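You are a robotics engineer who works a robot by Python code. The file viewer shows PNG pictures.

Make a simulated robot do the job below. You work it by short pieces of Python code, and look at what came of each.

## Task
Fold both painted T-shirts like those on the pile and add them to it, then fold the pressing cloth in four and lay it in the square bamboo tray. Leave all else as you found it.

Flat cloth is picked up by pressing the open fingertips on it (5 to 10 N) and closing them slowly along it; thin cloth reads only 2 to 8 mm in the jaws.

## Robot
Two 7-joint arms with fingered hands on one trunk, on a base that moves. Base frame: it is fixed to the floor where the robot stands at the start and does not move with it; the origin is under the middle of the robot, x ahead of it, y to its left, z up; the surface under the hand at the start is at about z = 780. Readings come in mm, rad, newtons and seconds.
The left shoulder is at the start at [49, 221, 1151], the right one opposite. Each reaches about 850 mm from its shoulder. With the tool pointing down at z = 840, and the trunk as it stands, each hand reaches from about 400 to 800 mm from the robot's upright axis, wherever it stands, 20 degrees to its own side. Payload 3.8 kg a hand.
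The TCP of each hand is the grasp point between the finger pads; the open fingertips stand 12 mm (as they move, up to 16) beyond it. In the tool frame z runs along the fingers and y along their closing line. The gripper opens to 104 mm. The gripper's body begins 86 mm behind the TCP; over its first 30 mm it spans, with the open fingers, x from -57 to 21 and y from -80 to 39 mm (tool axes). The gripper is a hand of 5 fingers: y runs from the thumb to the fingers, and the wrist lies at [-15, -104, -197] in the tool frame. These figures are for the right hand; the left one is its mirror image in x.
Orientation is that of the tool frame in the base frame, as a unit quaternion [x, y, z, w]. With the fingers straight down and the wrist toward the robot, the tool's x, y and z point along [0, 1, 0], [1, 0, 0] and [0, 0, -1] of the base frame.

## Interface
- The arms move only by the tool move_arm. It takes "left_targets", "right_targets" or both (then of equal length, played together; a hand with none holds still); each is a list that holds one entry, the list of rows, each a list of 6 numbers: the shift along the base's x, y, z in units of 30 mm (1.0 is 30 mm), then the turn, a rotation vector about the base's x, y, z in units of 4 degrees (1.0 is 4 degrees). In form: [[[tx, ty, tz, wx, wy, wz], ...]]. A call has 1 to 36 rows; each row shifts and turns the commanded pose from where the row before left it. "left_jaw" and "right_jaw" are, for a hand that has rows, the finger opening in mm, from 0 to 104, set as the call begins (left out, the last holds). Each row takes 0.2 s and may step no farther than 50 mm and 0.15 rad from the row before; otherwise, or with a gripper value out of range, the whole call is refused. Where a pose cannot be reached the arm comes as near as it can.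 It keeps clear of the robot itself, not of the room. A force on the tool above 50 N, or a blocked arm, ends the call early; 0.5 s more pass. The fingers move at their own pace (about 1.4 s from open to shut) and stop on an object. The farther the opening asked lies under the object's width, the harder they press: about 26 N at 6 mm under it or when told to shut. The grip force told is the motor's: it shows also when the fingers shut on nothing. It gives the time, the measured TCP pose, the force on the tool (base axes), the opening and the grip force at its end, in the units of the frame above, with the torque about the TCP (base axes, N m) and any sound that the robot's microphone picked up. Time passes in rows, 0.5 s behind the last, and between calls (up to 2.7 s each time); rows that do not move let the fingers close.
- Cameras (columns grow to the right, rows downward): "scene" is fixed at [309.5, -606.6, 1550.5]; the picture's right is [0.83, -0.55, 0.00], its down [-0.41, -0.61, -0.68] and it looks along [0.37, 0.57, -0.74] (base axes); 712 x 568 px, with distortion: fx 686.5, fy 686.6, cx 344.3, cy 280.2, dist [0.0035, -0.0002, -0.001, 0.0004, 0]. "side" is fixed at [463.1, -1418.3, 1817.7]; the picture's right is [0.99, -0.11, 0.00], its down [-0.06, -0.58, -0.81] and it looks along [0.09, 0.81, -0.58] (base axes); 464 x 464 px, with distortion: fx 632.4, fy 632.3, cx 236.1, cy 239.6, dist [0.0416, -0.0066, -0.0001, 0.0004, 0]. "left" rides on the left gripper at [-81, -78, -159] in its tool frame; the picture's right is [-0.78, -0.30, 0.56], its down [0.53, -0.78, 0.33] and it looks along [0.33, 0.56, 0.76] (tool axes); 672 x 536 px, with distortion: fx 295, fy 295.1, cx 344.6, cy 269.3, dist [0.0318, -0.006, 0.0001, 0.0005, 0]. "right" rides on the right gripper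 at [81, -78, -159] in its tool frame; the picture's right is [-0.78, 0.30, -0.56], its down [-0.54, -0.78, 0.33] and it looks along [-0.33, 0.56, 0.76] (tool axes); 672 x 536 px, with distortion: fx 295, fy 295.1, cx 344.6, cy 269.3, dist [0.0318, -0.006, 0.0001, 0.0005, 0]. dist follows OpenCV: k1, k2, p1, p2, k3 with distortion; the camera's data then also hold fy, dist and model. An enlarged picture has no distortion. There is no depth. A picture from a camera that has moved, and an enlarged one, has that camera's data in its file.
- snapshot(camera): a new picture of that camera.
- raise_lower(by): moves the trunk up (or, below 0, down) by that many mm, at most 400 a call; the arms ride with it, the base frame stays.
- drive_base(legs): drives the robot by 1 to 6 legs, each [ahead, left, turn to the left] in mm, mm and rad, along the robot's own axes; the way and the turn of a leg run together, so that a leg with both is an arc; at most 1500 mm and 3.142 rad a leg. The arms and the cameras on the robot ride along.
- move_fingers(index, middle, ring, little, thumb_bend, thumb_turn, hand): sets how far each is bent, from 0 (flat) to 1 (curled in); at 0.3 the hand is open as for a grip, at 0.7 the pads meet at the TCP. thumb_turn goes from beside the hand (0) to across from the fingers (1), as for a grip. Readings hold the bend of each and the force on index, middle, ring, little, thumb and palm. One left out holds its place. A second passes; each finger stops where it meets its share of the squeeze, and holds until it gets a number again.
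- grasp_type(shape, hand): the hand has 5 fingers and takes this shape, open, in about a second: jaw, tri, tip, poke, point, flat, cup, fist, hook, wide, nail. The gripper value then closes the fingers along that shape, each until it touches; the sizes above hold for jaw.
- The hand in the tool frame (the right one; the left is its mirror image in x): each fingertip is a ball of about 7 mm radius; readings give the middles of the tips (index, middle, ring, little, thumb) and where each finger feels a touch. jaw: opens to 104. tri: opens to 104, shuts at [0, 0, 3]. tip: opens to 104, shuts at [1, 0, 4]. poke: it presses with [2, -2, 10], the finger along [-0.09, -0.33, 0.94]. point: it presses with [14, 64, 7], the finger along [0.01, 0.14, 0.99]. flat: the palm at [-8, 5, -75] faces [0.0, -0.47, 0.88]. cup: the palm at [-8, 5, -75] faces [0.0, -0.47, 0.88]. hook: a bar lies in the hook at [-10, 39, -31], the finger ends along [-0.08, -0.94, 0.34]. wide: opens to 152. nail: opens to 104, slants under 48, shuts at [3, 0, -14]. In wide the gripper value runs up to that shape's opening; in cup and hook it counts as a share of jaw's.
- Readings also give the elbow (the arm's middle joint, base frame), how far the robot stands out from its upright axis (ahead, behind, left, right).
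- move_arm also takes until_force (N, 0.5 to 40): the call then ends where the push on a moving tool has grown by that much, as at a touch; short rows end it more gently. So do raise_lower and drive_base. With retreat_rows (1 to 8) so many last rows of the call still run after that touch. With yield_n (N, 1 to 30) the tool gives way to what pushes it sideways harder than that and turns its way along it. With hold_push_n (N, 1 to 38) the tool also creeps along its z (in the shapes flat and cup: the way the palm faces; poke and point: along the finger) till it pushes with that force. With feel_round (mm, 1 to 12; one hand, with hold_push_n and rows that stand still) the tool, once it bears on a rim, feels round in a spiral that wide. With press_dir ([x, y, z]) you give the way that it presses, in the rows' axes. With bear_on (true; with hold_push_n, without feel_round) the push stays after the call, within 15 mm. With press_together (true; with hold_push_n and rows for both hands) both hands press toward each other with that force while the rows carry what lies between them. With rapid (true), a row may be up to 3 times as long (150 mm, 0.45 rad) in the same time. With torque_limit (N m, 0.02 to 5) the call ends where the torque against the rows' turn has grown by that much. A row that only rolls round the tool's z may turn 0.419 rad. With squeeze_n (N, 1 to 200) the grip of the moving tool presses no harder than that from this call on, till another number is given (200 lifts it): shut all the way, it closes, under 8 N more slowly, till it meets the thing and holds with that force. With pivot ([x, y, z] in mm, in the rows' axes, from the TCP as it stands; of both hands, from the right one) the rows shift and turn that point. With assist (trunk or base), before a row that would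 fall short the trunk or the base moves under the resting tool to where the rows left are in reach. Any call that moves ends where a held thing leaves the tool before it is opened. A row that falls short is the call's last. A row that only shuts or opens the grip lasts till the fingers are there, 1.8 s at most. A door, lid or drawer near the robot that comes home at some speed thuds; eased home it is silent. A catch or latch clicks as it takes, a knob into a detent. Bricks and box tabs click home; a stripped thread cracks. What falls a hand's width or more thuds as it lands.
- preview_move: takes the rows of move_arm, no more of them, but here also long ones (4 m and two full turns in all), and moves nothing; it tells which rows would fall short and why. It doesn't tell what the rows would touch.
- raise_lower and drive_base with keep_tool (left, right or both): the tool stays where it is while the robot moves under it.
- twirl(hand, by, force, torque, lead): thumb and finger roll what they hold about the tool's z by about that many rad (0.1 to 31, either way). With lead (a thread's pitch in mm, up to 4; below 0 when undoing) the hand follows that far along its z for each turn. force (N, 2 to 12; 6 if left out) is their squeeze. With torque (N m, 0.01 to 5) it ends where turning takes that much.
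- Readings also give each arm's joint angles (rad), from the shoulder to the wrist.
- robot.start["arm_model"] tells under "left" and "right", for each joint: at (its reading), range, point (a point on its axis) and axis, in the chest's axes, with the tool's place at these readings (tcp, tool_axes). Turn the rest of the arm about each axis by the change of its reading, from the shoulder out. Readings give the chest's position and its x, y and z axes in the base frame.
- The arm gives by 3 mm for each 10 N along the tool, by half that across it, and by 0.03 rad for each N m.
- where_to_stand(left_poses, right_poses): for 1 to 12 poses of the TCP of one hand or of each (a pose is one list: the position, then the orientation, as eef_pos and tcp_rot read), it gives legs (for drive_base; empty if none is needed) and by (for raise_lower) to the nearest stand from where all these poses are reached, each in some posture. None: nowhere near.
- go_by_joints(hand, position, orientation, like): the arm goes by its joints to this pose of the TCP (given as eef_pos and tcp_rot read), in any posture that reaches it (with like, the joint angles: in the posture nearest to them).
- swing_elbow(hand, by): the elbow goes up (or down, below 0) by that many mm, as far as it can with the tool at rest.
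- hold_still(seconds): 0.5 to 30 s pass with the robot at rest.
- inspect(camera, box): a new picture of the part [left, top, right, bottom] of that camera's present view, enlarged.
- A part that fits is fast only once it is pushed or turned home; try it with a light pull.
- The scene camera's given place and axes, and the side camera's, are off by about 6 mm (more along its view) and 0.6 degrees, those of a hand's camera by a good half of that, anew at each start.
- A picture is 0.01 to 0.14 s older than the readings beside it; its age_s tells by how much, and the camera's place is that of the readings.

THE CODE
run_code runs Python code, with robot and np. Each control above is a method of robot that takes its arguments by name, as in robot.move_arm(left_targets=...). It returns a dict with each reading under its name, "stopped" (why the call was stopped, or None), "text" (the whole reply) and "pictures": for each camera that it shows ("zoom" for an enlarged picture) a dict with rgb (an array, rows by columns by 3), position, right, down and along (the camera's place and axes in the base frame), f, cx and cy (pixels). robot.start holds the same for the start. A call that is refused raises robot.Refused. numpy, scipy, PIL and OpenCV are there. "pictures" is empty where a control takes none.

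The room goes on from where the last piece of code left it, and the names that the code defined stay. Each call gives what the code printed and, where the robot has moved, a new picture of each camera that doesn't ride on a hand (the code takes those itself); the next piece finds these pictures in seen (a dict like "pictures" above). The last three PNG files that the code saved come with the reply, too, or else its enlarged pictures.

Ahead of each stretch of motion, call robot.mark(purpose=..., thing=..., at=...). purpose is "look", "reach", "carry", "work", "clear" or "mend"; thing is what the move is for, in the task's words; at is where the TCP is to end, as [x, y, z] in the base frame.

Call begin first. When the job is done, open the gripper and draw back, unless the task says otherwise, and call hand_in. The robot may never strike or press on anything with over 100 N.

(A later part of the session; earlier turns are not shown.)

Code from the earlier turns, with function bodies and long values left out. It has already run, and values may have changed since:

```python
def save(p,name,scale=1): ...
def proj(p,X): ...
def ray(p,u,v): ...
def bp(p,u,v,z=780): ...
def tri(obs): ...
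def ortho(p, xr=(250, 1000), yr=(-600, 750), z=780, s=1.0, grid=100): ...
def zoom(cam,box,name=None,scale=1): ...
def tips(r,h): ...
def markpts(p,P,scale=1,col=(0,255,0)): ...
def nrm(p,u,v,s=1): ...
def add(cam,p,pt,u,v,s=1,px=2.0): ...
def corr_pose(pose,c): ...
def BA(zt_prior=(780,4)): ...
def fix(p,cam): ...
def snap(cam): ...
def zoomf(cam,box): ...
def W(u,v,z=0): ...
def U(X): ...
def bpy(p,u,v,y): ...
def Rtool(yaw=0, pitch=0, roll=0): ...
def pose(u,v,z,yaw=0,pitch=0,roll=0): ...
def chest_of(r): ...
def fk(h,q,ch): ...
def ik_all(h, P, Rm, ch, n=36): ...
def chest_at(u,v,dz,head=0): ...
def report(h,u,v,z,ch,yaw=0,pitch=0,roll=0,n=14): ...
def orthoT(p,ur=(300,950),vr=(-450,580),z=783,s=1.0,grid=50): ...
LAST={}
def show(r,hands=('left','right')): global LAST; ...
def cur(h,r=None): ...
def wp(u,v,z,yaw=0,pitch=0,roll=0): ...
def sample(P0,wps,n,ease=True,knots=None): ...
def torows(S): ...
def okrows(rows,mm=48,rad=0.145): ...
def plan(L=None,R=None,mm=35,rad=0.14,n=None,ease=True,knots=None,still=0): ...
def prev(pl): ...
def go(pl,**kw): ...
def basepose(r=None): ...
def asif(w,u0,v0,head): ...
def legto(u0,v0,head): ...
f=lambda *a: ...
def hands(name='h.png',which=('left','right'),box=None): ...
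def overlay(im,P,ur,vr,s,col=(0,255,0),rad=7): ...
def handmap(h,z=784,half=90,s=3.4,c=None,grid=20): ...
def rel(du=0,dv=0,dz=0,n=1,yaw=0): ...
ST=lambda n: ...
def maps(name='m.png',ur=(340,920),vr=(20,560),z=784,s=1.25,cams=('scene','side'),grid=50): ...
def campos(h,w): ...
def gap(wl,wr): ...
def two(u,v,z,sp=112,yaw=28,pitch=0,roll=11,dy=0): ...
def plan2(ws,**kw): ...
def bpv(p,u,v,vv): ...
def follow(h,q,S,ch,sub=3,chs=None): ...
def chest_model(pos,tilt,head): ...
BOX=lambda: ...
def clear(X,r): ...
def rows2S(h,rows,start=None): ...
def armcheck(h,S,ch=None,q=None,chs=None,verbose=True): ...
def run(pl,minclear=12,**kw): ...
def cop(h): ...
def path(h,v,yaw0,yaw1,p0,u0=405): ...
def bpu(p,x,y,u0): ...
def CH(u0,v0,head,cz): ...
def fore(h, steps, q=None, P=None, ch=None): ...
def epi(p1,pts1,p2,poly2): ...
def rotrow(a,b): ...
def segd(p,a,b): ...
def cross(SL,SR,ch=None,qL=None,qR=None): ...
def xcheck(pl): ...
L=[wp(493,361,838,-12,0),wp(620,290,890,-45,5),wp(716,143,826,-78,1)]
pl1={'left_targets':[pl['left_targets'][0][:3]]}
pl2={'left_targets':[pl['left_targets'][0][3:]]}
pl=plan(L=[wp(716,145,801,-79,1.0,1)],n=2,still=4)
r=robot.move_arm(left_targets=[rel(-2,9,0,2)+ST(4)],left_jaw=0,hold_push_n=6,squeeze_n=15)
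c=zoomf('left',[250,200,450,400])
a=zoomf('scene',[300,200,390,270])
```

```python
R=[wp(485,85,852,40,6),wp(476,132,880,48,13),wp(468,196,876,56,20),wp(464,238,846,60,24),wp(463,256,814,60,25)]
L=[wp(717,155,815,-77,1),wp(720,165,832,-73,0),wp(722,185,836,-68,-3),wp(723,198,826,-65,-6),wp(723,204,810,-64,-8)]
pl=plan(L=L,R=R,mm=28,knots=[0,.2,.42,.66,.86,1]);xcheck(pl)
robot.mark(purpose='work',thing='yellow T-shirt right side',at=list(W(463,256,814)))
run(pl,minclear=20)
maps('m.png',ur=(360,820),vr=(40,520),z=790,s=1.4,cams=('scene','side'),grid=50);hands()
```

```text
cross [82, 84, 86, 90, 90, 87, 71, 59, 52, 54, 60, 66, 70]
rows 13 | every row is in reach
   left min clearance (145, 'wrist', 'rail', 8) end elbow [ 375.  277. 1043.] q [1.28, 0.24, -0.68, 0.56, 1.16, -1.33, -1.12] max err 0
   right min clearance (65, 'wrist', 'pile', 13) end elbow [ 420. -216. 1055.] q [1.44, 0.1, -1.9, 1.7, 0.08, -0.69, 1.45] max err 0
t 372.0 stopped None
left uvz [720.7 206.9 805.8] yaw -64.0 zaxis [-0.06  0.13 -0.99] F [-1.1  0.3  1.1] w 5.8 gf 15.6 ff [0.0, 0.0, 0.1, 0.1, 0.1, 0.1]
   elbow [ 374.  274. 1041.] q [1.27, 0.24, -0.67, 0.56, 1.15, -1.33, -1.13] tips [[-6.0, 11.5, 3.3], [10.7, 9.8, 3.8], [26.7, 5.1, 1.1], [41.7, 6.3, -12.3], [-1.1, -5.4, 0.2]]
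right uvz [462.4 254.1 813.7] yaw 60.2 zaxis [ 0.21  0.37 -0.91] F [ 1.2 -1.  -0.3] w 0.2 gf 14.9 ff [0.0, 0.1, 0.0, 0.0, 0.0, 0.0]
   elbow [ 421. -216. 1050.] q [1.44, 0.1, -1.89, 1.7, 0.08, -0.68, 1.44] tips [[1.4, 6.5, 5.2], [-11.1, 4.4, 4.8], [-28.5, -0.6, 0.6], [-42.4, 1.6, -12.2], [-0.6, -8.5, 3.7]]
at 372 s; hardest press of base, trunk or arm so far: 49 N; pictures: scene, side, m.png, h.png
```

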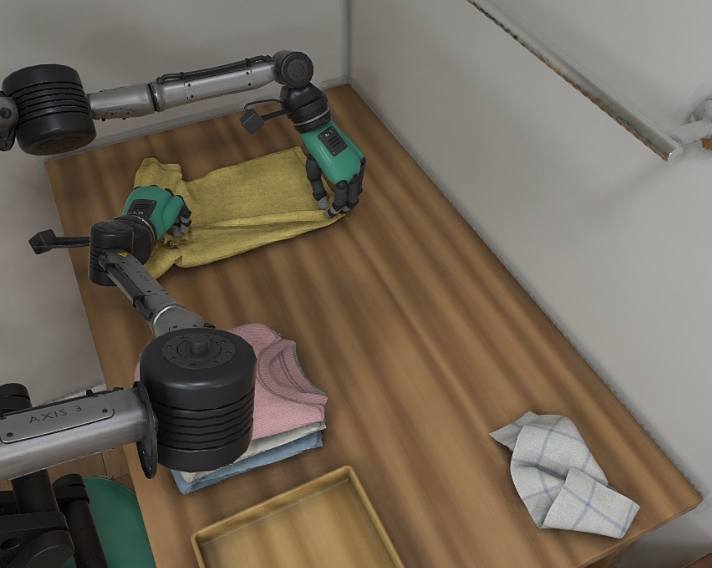

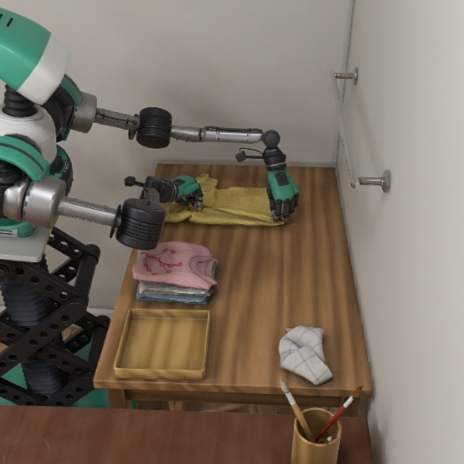

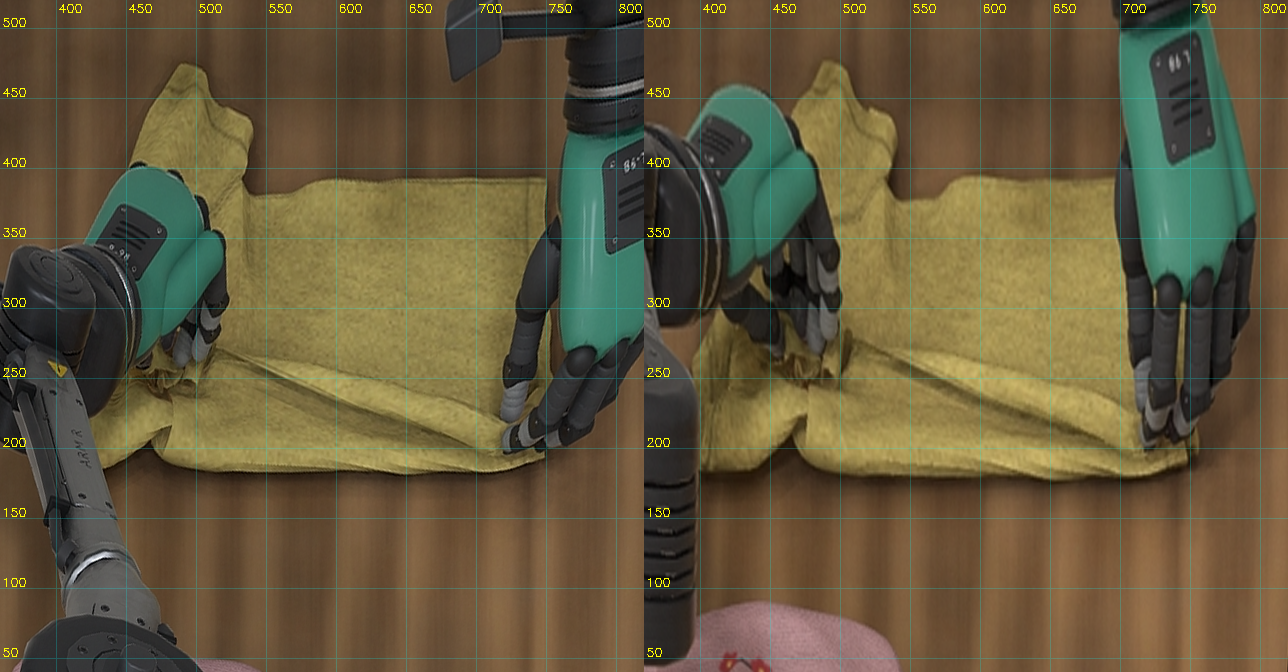

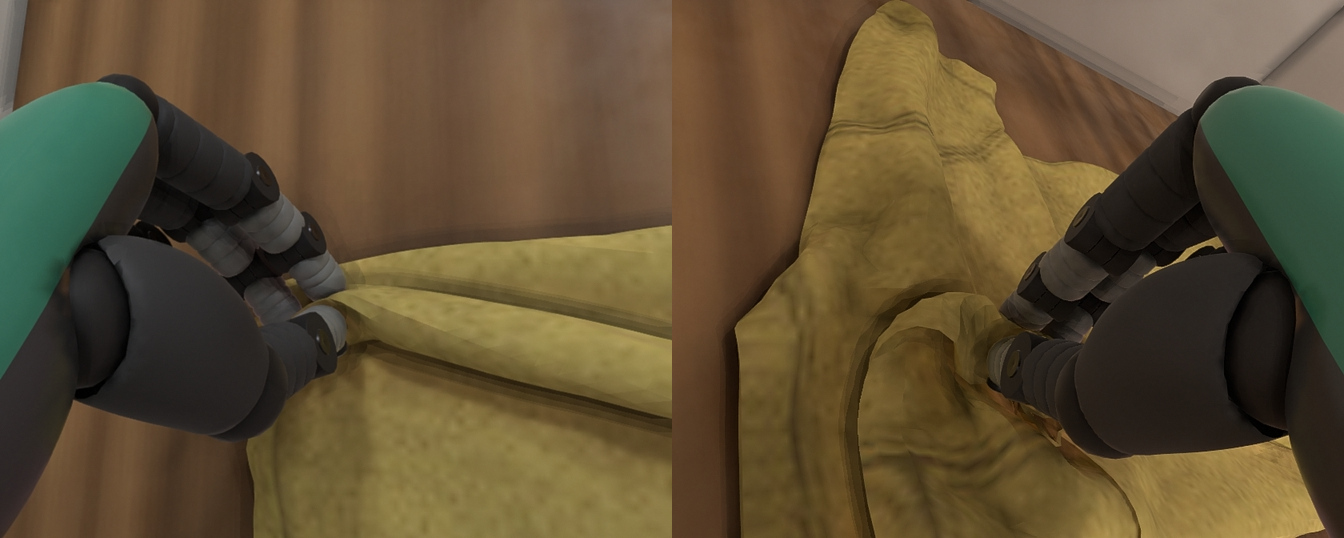

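```python
maps('m.png',ur=(350,600),vr=(130,420),z=788,s=2.4,cams=('right','side'),grid=20)
a=zoomf('scene',[110,180,260,300]);save(a,'z1.png');b=zoomf('side',[160,175,240,240]);save(b,'z2.png')
```

```text
at 372 s; hardest press of base, trunk or arm so far: 49 N; pictures: m.png, z1.png, z2.png
```

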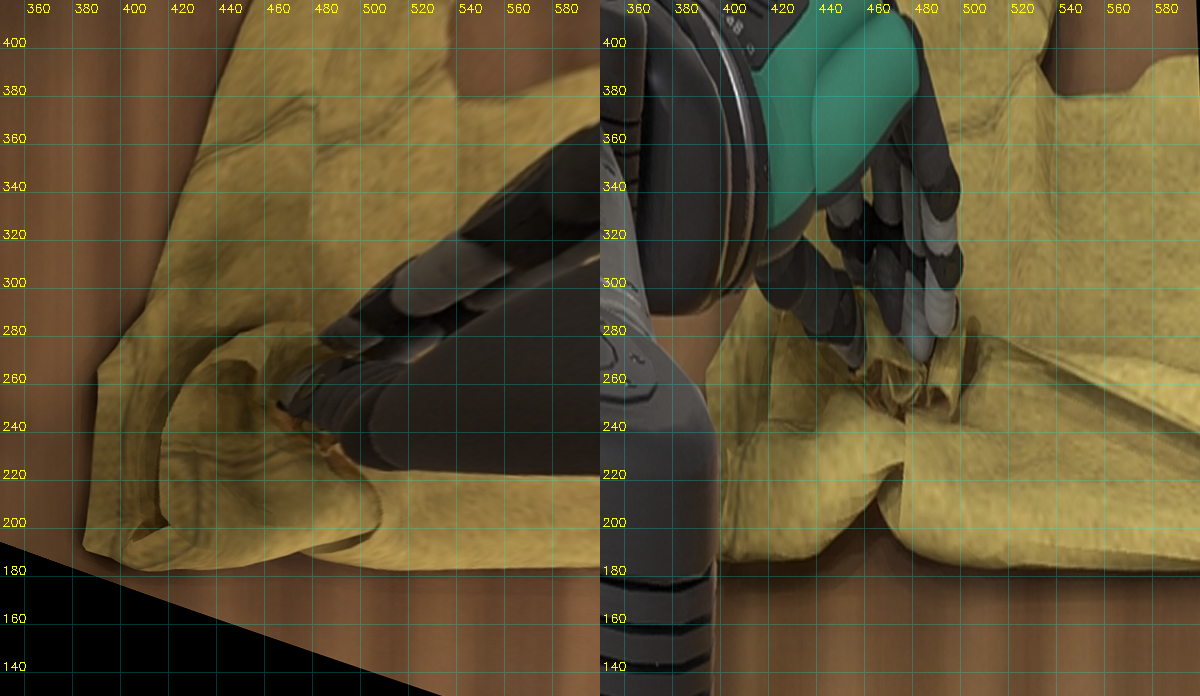

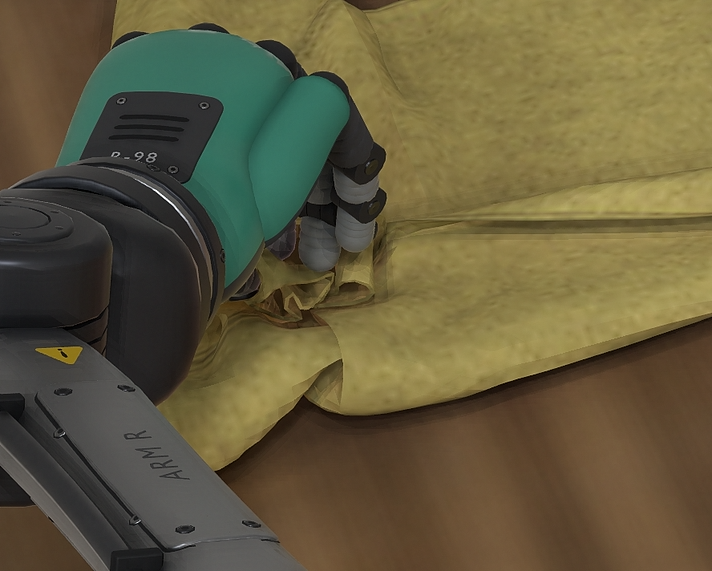

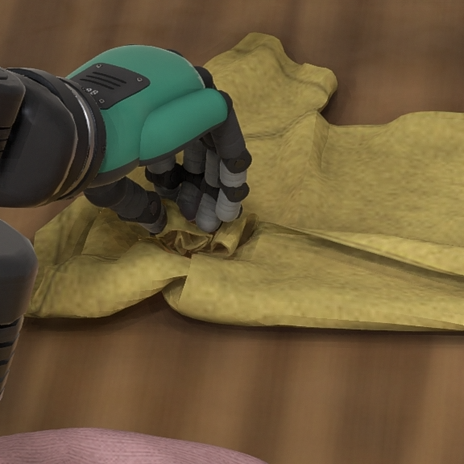

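```python
R=[wp(462,225,856,58,20),wp(462,185,858,55,18),wp(462,186,830,55,18),wp(462,192,813,55,18)]
L=[wp(722,195,822,-66,-5),wp(722,175,826,-68,-5),wp(722,172,815,-68,-7),wp(722,175,806,-68,-8)]
pl=plan(L=L,R=R,mm=22,knots=[0,.35,.65,.85,1]);xcheck(pl)
robot.mark(purpose='mend',thing='yellow T-shirt right side',at=list(W(462,192,813)))
run(pl,minclear=20)
maps('m.png',ur=(360,820),vr=(100,500),z=790,s=1.5,cams=('scene','side'),grid=50);hands()
maps('m2.png',ur=(350,600),vr=(110,400),z=788,s=2.4,cams=('right',),grid=20)
```

```text
cross [66, 57, 52, 52, 58, 64, 69, 79, 81, 81]
rows 10 | every row is in reach
   left min clearance (148, 'wrist', 'rail', 6) end elbow [ 380.  257. 1050.] q [1.3, 0.17, -0.69, 0.49, 1.15, -1.32, -1.18] max err 0
   right min clearance (59, 'wrist', 'pile', 10) end elbow [ 425. -255. 1080.] q [1.52, 0.23, -1.93, 1.87, 0.23, -0.8, 1.42] max err 0
t 374.6 stopped None
left uvz [723.7 174.4 805.9] yaw -67.8 zaxis [-0.05  0.12 -0.99] F [-0.9  0.3  0.3] w 5.8 gf 14.9 ff [0.0, 0.0, 0.0, 0.0, 0.0, 0.0]
   elbow [ 379.  256. 1045.] q [1.3, 0.18, -0.68, 0.52, 1.15, -1.33, -1.17] tips [[-6.0, 11.5, 3.3], [11.3, 8.6, 3.4], [26.7, 5.1, 1.1], [41.7, 6.3, -12.3], [-1.1, -5.4, 0.2]]
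right uvz [463.1 193.9 811.8] yaw 55.2 zaxis [ 0.18  0.26 -0.95] F [ 0.3 -0.6  1.1] w 0.2 gf 14.7 ff [0.1, 0.0, 0.0, 0.0, 0.1, 0.1]
   elbow [ 425. -255. 1080.] q [1.52, 0.23, -1.93, 1.88, 0.24, -0.8, 1.42] tips [[1.4, 6.5, 5.2], [-11.1, 4.4, 4.8], [-28.5, -0.6, 0.6], [-42.4, 1.6, -12.2], [-0.6, -8.5, 3.7]]
at 375 s; hardest press of base, trunk or arm so far: 49 N; pictures: scene, side, m.png, h.png, m2.png
```

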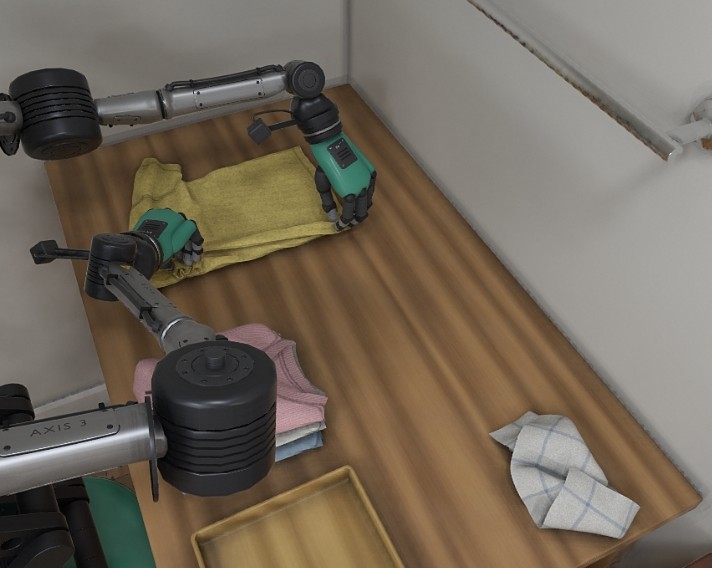

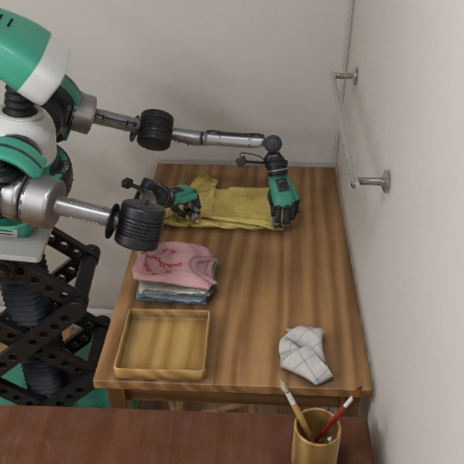

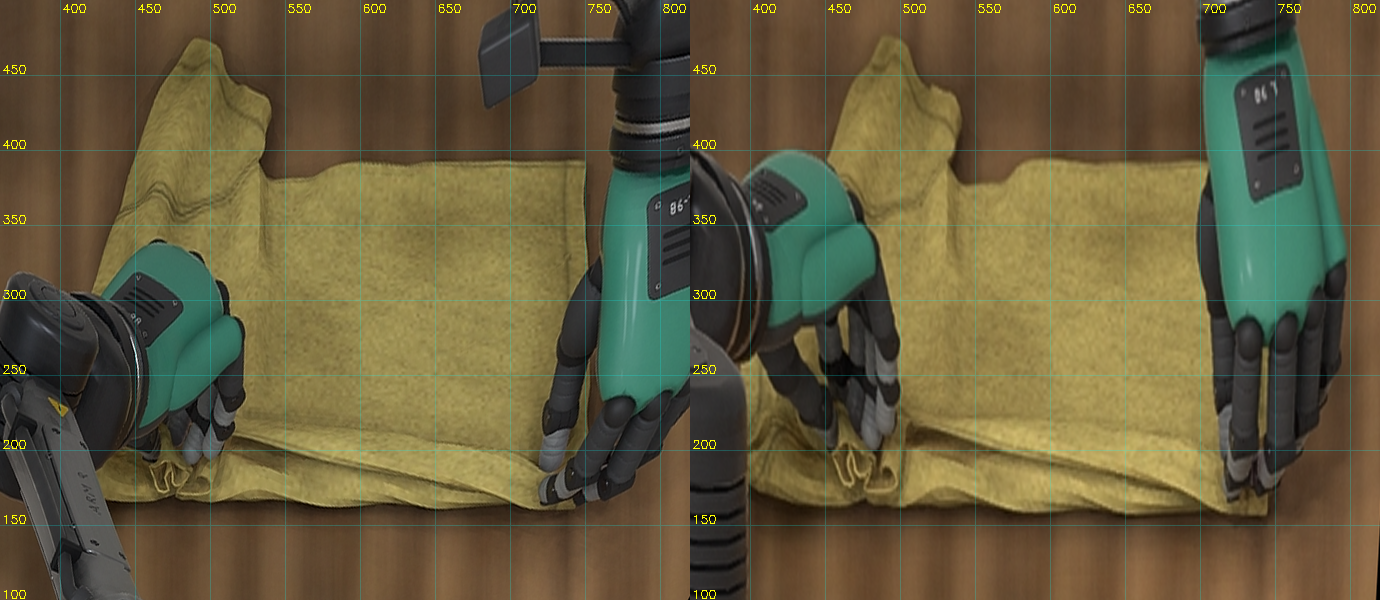

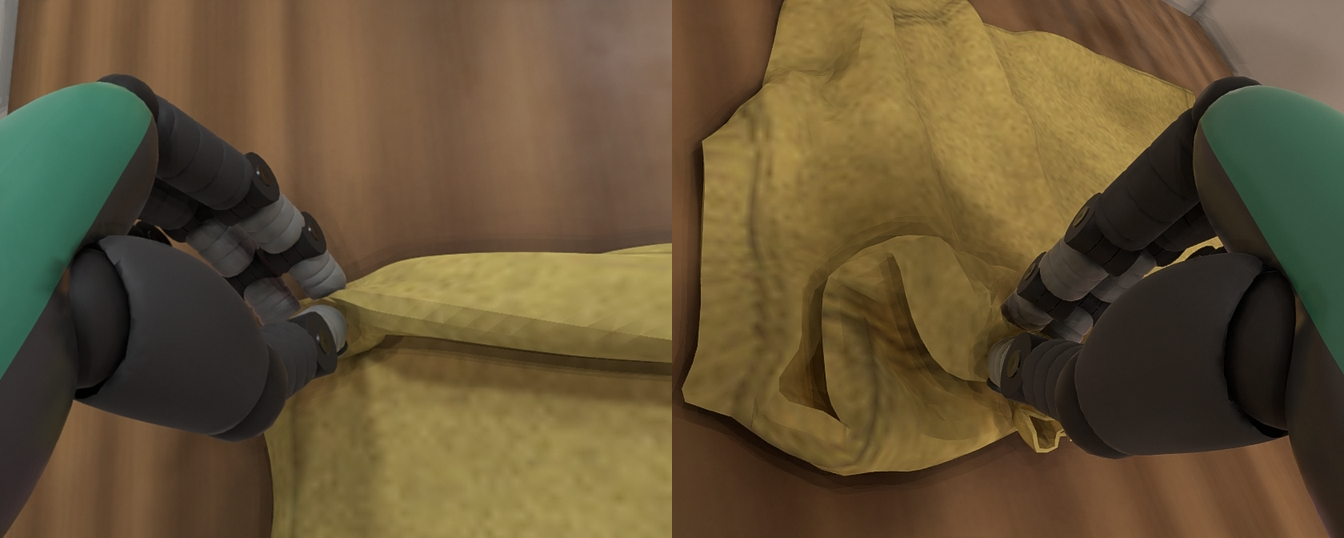

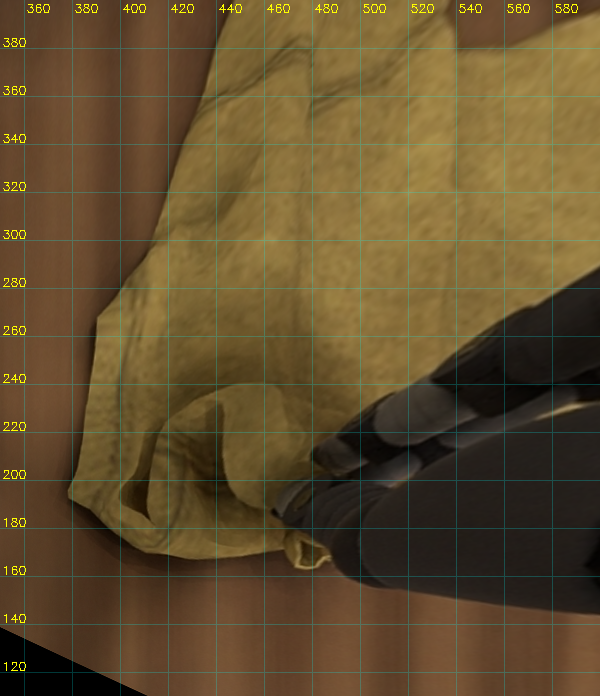

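```python
robot.mark(purpose='work',thing='yellow T-shirt right side',at=list(W(472,195,822)))
pl=plan(L=[wp(722,176,812,-74,-10)],R=[wp(468,193,824,78,22)],n=3,still=1);xcheck(pl)
run(pl,left_jaw=50,right_jaw=54,minclear=20)
maps('m.png',ur=(360,820),vr=(100,400),z=795,s=1.5,cams=('scene','side'),grid=50);hands()
print(U(tips(LAST,'left')).round(),U(tips(LAST,'right')).round())
```

```text
cross [88, 91, 94, 94]
rows 4 | every row is in reach
   left min clearance (143, 'wrist', 'rail', 3) end elbow [ 392.  236. 1073.] q [1.4, 0.1, -0.7, 0.31, 1.15, -1.36, -1.33] max err 0
   right min clearance (51, 'wrist', 'pile', 3) end elbow [ 431. -271. 1115.] q [1.66, 0.29, -2.03, 1.78, 0.28, -0.24, 1.25] max err 0
Traceback (most recent call last):
  File "code176", line 3, in <module>
    run(pl,left_jaw=50,right_jaw=54,minclear=20)
    ~~~^^^^^^^^^^^^^^^^^^^^^^^^^^^^^^^^^^^^^^^^^
  File "code82", line 25, in run
    return go(pl,**kw)
  File "code13", line 32, in go
    r=robot.move_arm(**pl,**kw);show(r,[k.split('_')[0] for k in pl]);return r
Refused: row 2 steps farther than a row can; nothing moved
at 375 s; hardest press of base, trunk or arm so far: 49 N; pictures: scene, side
```

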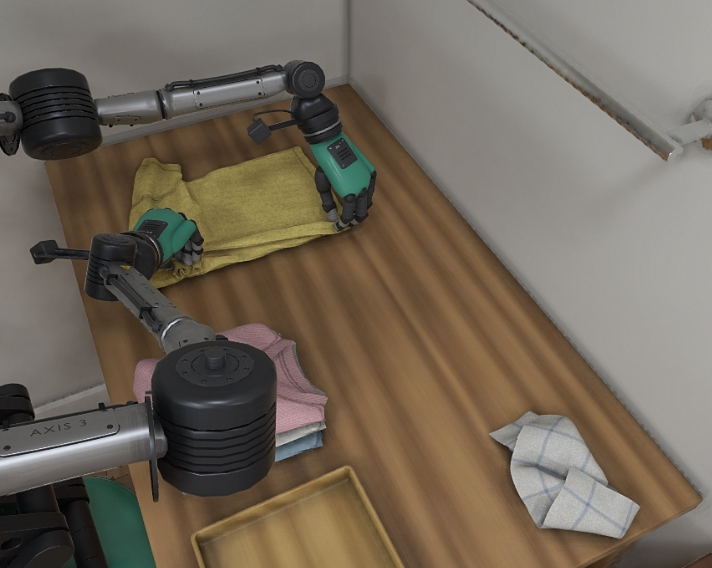

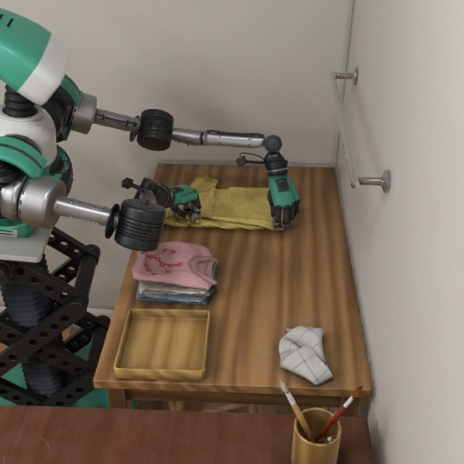

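```python
pl=plan(L=[wp(716,177,812,-66,-10)],R=[wp(468,193,824,78,22)],n=4);xcheck(pl)
run(pl,left_jaw=50,right_jaw=54,minclear=20)
maps('m.png',ur=(360,820),vr=(100,400),z=795,s=1.5,cams=('scene','side'),grid=50);hands()
print(U(tips(LAST,'left')).round(),U(tips(LAST,'right')).round())
```

```text
cross [86, 84, 84, 84]
rows 4 | every row is in reach
   left min clearance (154, 'wrist', 'rail', 3) end elbow [ 374.  271. 1035.] q [1.26, 0.22, -0.7, 0.65, 1.11, -1.36, -1.05] max err 0
   right min clearance (51, 'wrist', 'pile', 4) end elbow [ 431. -271. 1115.] q [1.66, 0.29, -2.03, 1.78, 0.28, -0.24, 1.25] max err 0
t 376.5 stopped None
left uvz [715.2 177.6 811.6] yaw -66.2 zaxis [-0.07  0.16 -0.98] F [-0.   0.1  0.4] w 49.5 gf 0.1 ff [0.1, 0.0, 0.0, 0.0, 0.0, 0.0]
   elbow [ 374.  270. 1036.] q [1.26, 0.22, -0.7, 0.65, 1.11, -1.36, -1.06] tips [[-6.3, 32.1, 4.5], [11.0, 32.5, 4.9], [27.4, 31.8, 0.3], [43.2, 34.4, -12.8], [0.6, -33.1, 3.3]]
right uvz [467.  193.6 825.7] yaw 78.2 zaxis [ 0.08  0.36 -0.93] F [-0.4  0.2  0.3] w 53.9 gf 0.0 ff [0.1, 0.0, 0.1, 0.0, 0.0, 0.1]
   elbow [ 430. -270. 1120.] q [1.67, 0.28, -2.03, 1.78, 0.3, -0.24, 1.24] tips [[6.6, 34.0, 3.7], [-11.2, 33.9, 3.8], [-28.1, 35.0, -0.4], [-43.5, 36.8, -12.3], [-0.9, -35.3, 2.2]]
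[[722. 147. 801.]
 [738. 154. 801.]
 [753. 160. 806.]
 [769. 162. 818.]
 [702. 208. 814.]] [[467. 227. 835.]
 [485. 224. 835.]
 [501. 220. 839.]
 [516. 214. 851.]
 [461. 162. 811.]]
at 377 s; hardest press of base, trunk or arm so far: 49 N; pictures: scene, side, m.png, h.png
```

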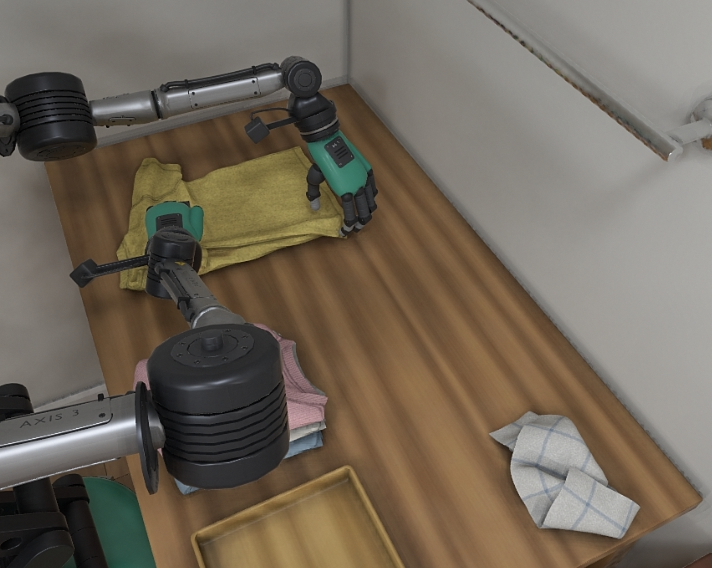

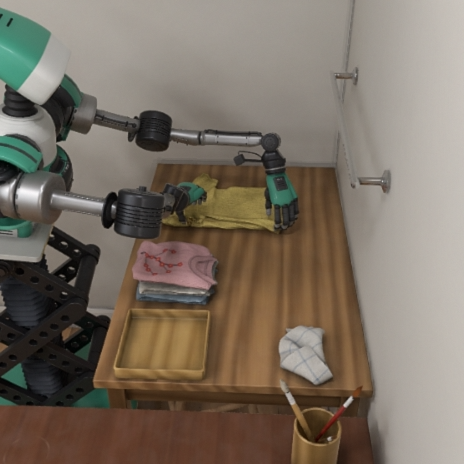

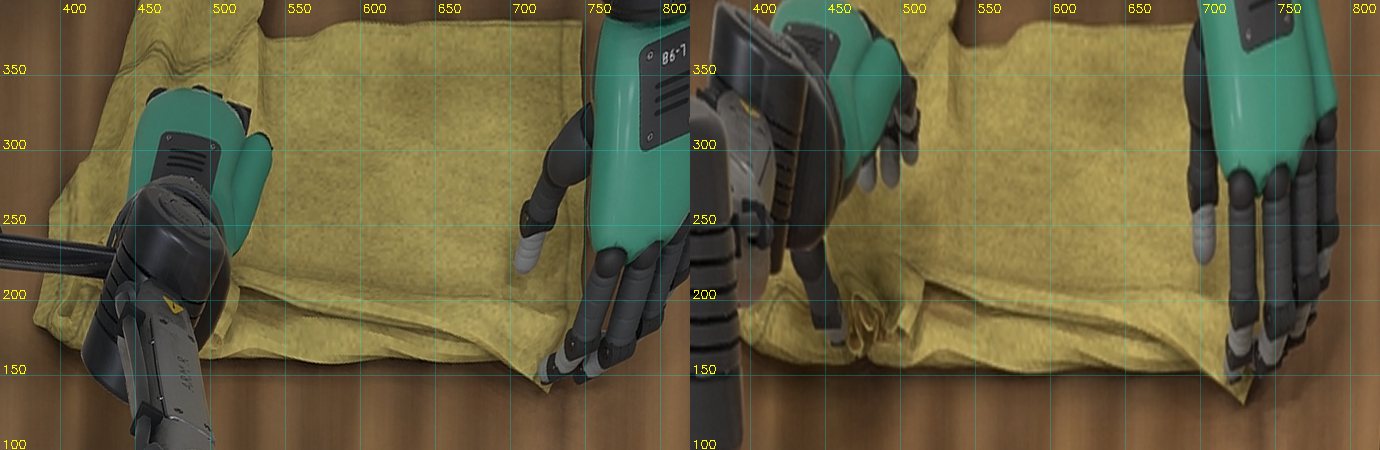

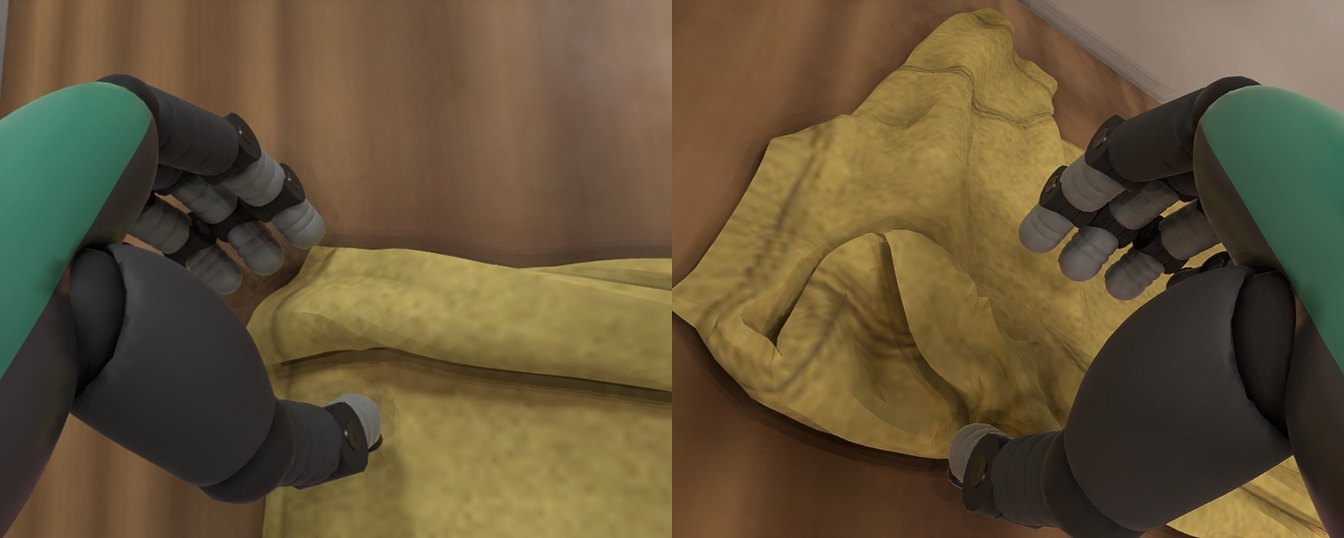

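```python
L=[wp(704,160,813,-66,-10),wp(702,159,805,-66,-10),wp(702,184,807,-65,-10),wp(700,202,810.5,-64,-10),wp(696,268,810,-62,-10)]
R=[wp(478,180,828,80,24),wp(484,178,820,80,24),wp(484,205,820,80,24),wp(484,235,820,80,24),wp(484,298,819,80,24)]
pl=plan(L=L,R=R,mm=18,knots=[0,.17,.27,.47,.62,1]);
if xcheck(pl)>15: run(pl,minclear=20)
maps('m.png',ur=(360,820),vr=(100,400),z=792,s=1.5,cams=('scene','side'),grid=50);hands()
```

```text
cross [84, 84, 85, 86, 87, 86, 82, 77, 73, 69, 67, 66, 66, 67, 67]
rows 15 | every row is in reach
   left min clearance (156, 'wrist', 'rail', 1) end elbow [ 348.  325. 1022.] q [1.17, 0.41, -0.64, 0.79, 1.16, -1.41, -1.07] max err 0
   right min clearance (41, 'wrist', 'pile', 5) end elbow [ 424. -168. 1105.] q [1.63, -0.07, -2.04, 1.36, 0.36, -0.12, 1.27] max err 0
t 380.0 stopped None
left uvz [696.1 267.8 810.7] yaw -62.1 zaxis [-0.08  0.15 -0.99] F [-0.3  0.9  0.4] w 49.5 gf 0.1 ff [0.0, 0.0, 0.0, 0.0, 0.0, 0.0]
   elbow [ 349.  323. 1023.] q [1.17, 0.4, -0.61, 0.78, 1.14, -1.41, -1.09] tips [[-6.3, 32.1, 4.5], [11.0, 32.5, 4.9], [27.4, 31.8, 0.3], [43.2, 34.4, -12.8], [0.6, -33.1, 3.3]]
right uvz [484.2 297.7 817.4] yaw 79.4 zaxis [ 0.07  0.4  -0.91] F [-0.5 -1.2  0.4] w 54.0 gf 0.1 ff [0.1, 0.0, 0.0, 0.1, 0.0, 0.0]
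   elbow [ 423. -170. 1101.] q [1.61, -0.06, -2.02, 1.36, 0.39, -0.13, 1.24] tips [[6.6, 34.0, 3.7], [-11.2, 33.9, 3.8], [-28.1, 35.0, -0.4], [-43.5, 36.8, -12.3], [-0.9, -35.3, 2.2]]
at 380 s; hardest press of base, trunk or arm so far: 49 N; pictures: scene, side, m.png, h.png
```

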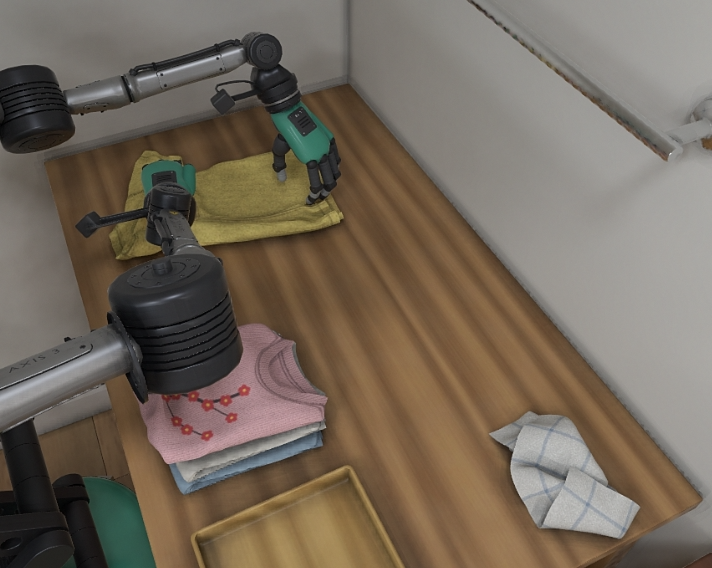

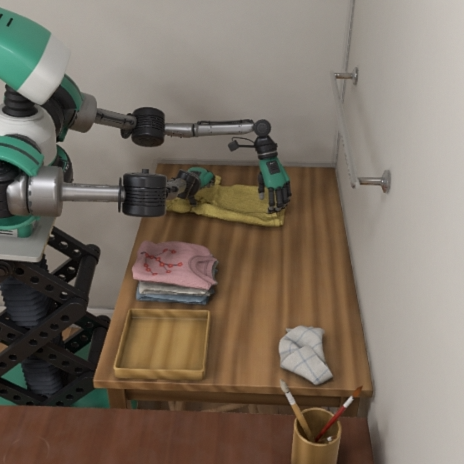

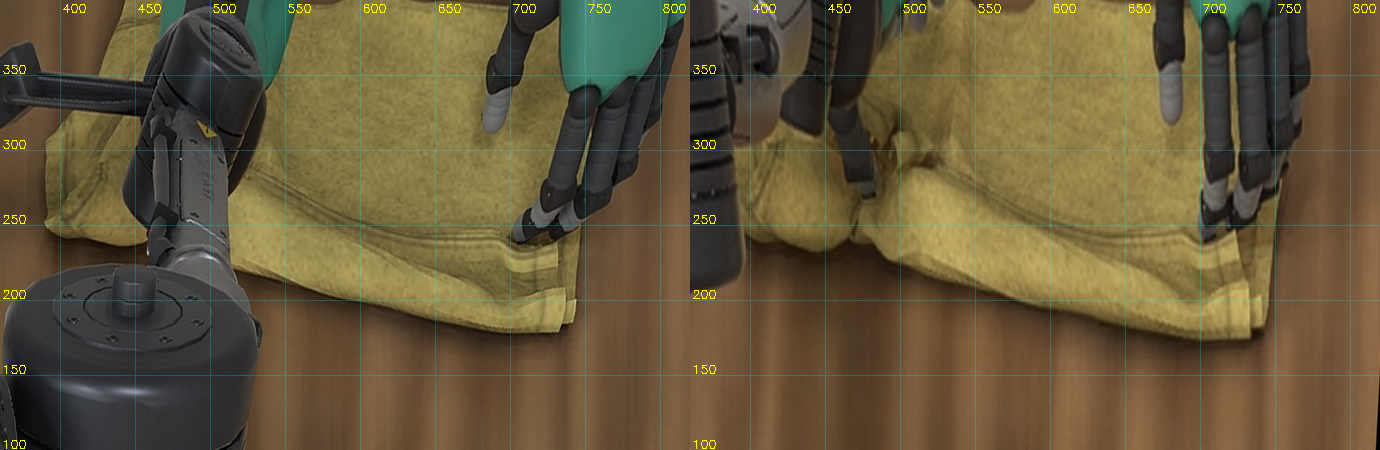

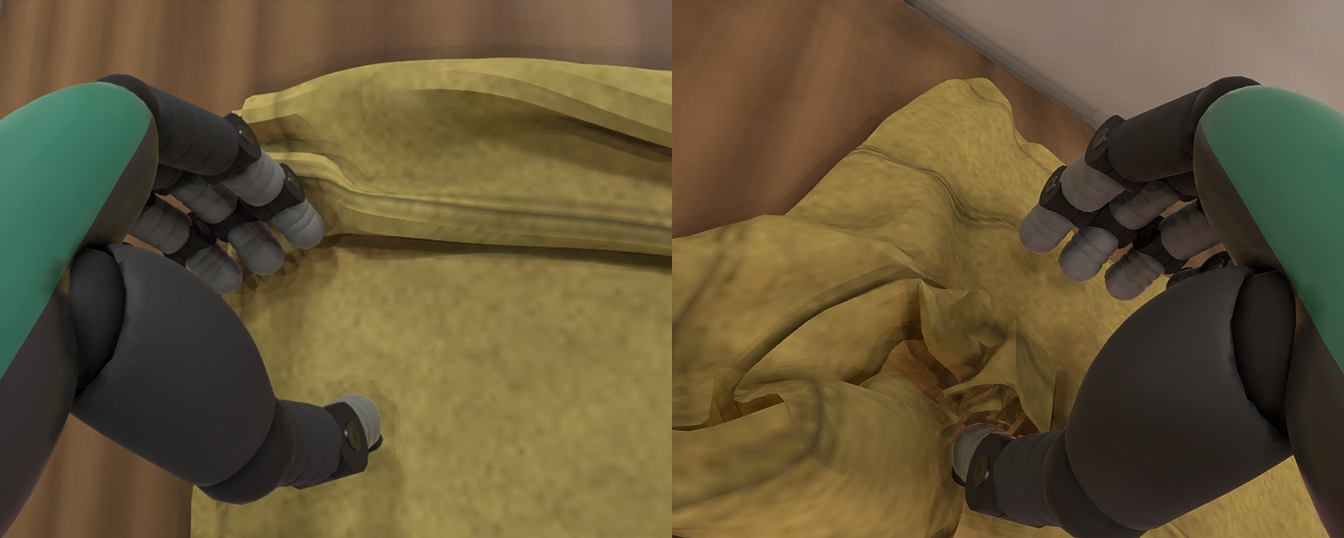

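```python
maps('m.png',ur=(350,800),vr=(140,550),z=788,s=1.5,cams=('scene','side'),grid=50)
maps('m2.png',ur=(350,620),vr=(200,550),z=788,s=2.0,cams=('right',),grid=20)
b=zoomf('side',[155,160,245,240]);save(b,'z2.png')
```

```text
at 380 s; hardest press of base, trunk or arm so far: 49 N; pictures: m.png, m2.png, z2.png
```

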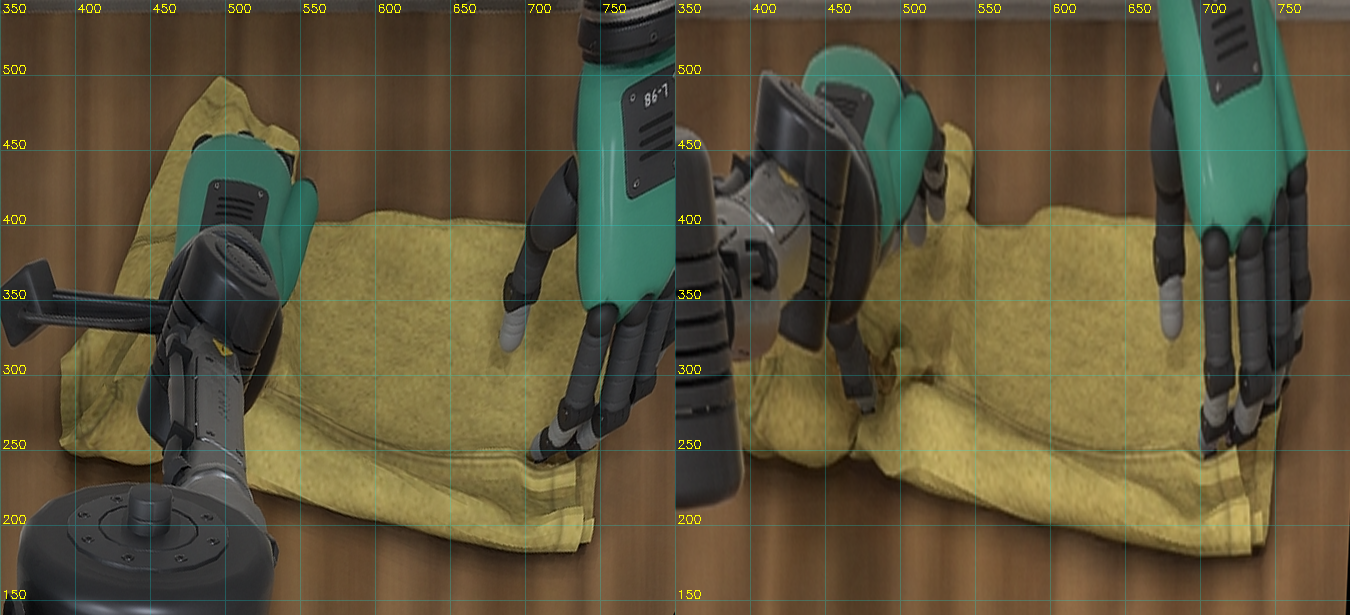

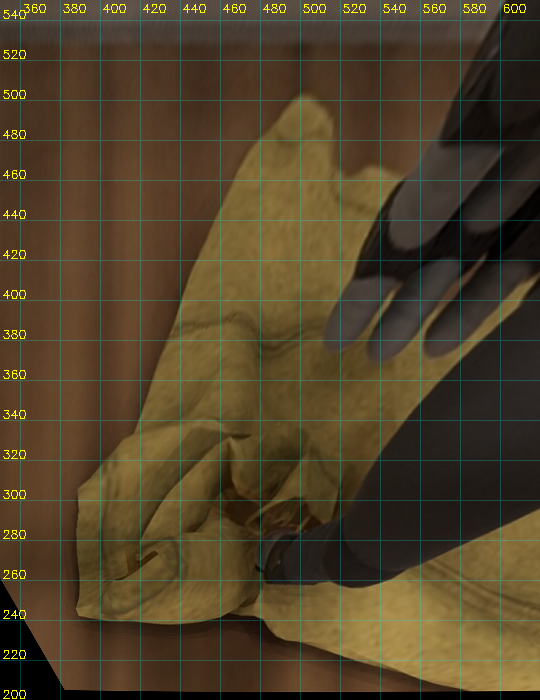

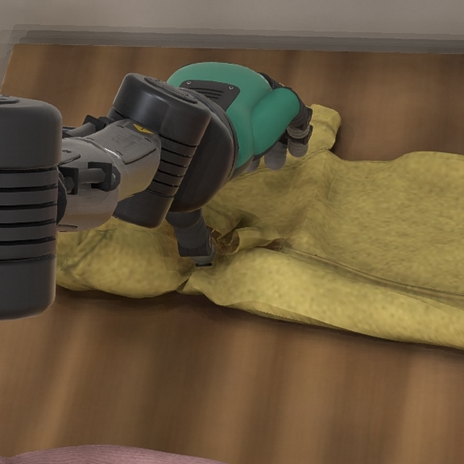

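```python
robot.mark(purpose='mend',thing='yellow T-shirt right shoulder',at=list(W(480,228,816)))
L=[wp(698,285,835,-58,-6),wp(700,330,860,-45,0)];R=[wp(483,285,815.5,80,24),wp(480,226,815,80,24)]
pl=plan(L=L,R=R,mm=18,knots=[0,.25,1])
if xcheck(pl)>15: run(pl,minclear=20)
maps('m.png',ur=(350,800),vr=(120,530),z=788,s=1.5,cams=('scene','side'),grid=50)
maps('m2.png',ur=(350,620),vr=(140,490),z=788,s=2.0,cams=('right',),grid=20)
b=zoomf('side',[155,160,245,240]);save(b,'z2.png')
```

```text
cross [77, 89, 103, 120, 137, 151, 160]
rows 7 | every row is in reach
   left min clearance (106, 'wrist', 'left wall', 7) end elbow [ 313.  371. 1014.] q [1.07, 0.58, -0.45, 0.99, 1.21, -1.34, -0.86] max err 0
   right min clearance (44, 'wrist', 'pile', 7) end elbow [ 431. -244. 1097.] q [1.6, 0.19, -2.0, 1.62, 0.3, -0.16, 1.19] max err 0
t 382.4 stopped None
left uvz [701.6 329.8 860. ] yaw -44.7 zaxis [-0.    0.01 -1.  ] F [ 0.4  0.4 -0.4] w 49.5 gf 0.1 ff [0.0, 0.0, 0.0, 0.0, 0.0, 0.0]
   elbow [ 313.  374. 1015.] q [1.08, 0.6, -0.49, 0.99, 1.23, -1.33, -0.85] tips [[-6.3, 32.1, 4.5], [11.0, 32.5, 4.9], [27.4, 31.8, 0.3], [43.2, 34.4, -12.8], [0.6, -33.1, 3.3]]
right uvz [480.1 225.1 814.9] yaw 80.2 zaxis [ 0.07  0.4  -0.91] F [-0.7 -0.4 -0.5] w 53.9 gf 0.1 ff [0.0, 0.1, 0.0, 0.0, 0.1, 0.1]
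   elbow [ 430. -247. 1094.] q [1.59, 0.2, -2.0, 1.62, 0.31, -0.16, 1.18] tips [[6.6, 34.0, 3.7], [-11.2, 33.9, 3.8], [-28.1, 35.0, -0.4], [-43.5, 36.8, -12.3], [-0.9, -35.3, 2.2]]
at 382 s; hardest press of base, trunk or arm so far: 49 N; pictures: scene, side, m.png, m2.png, z2.png
```

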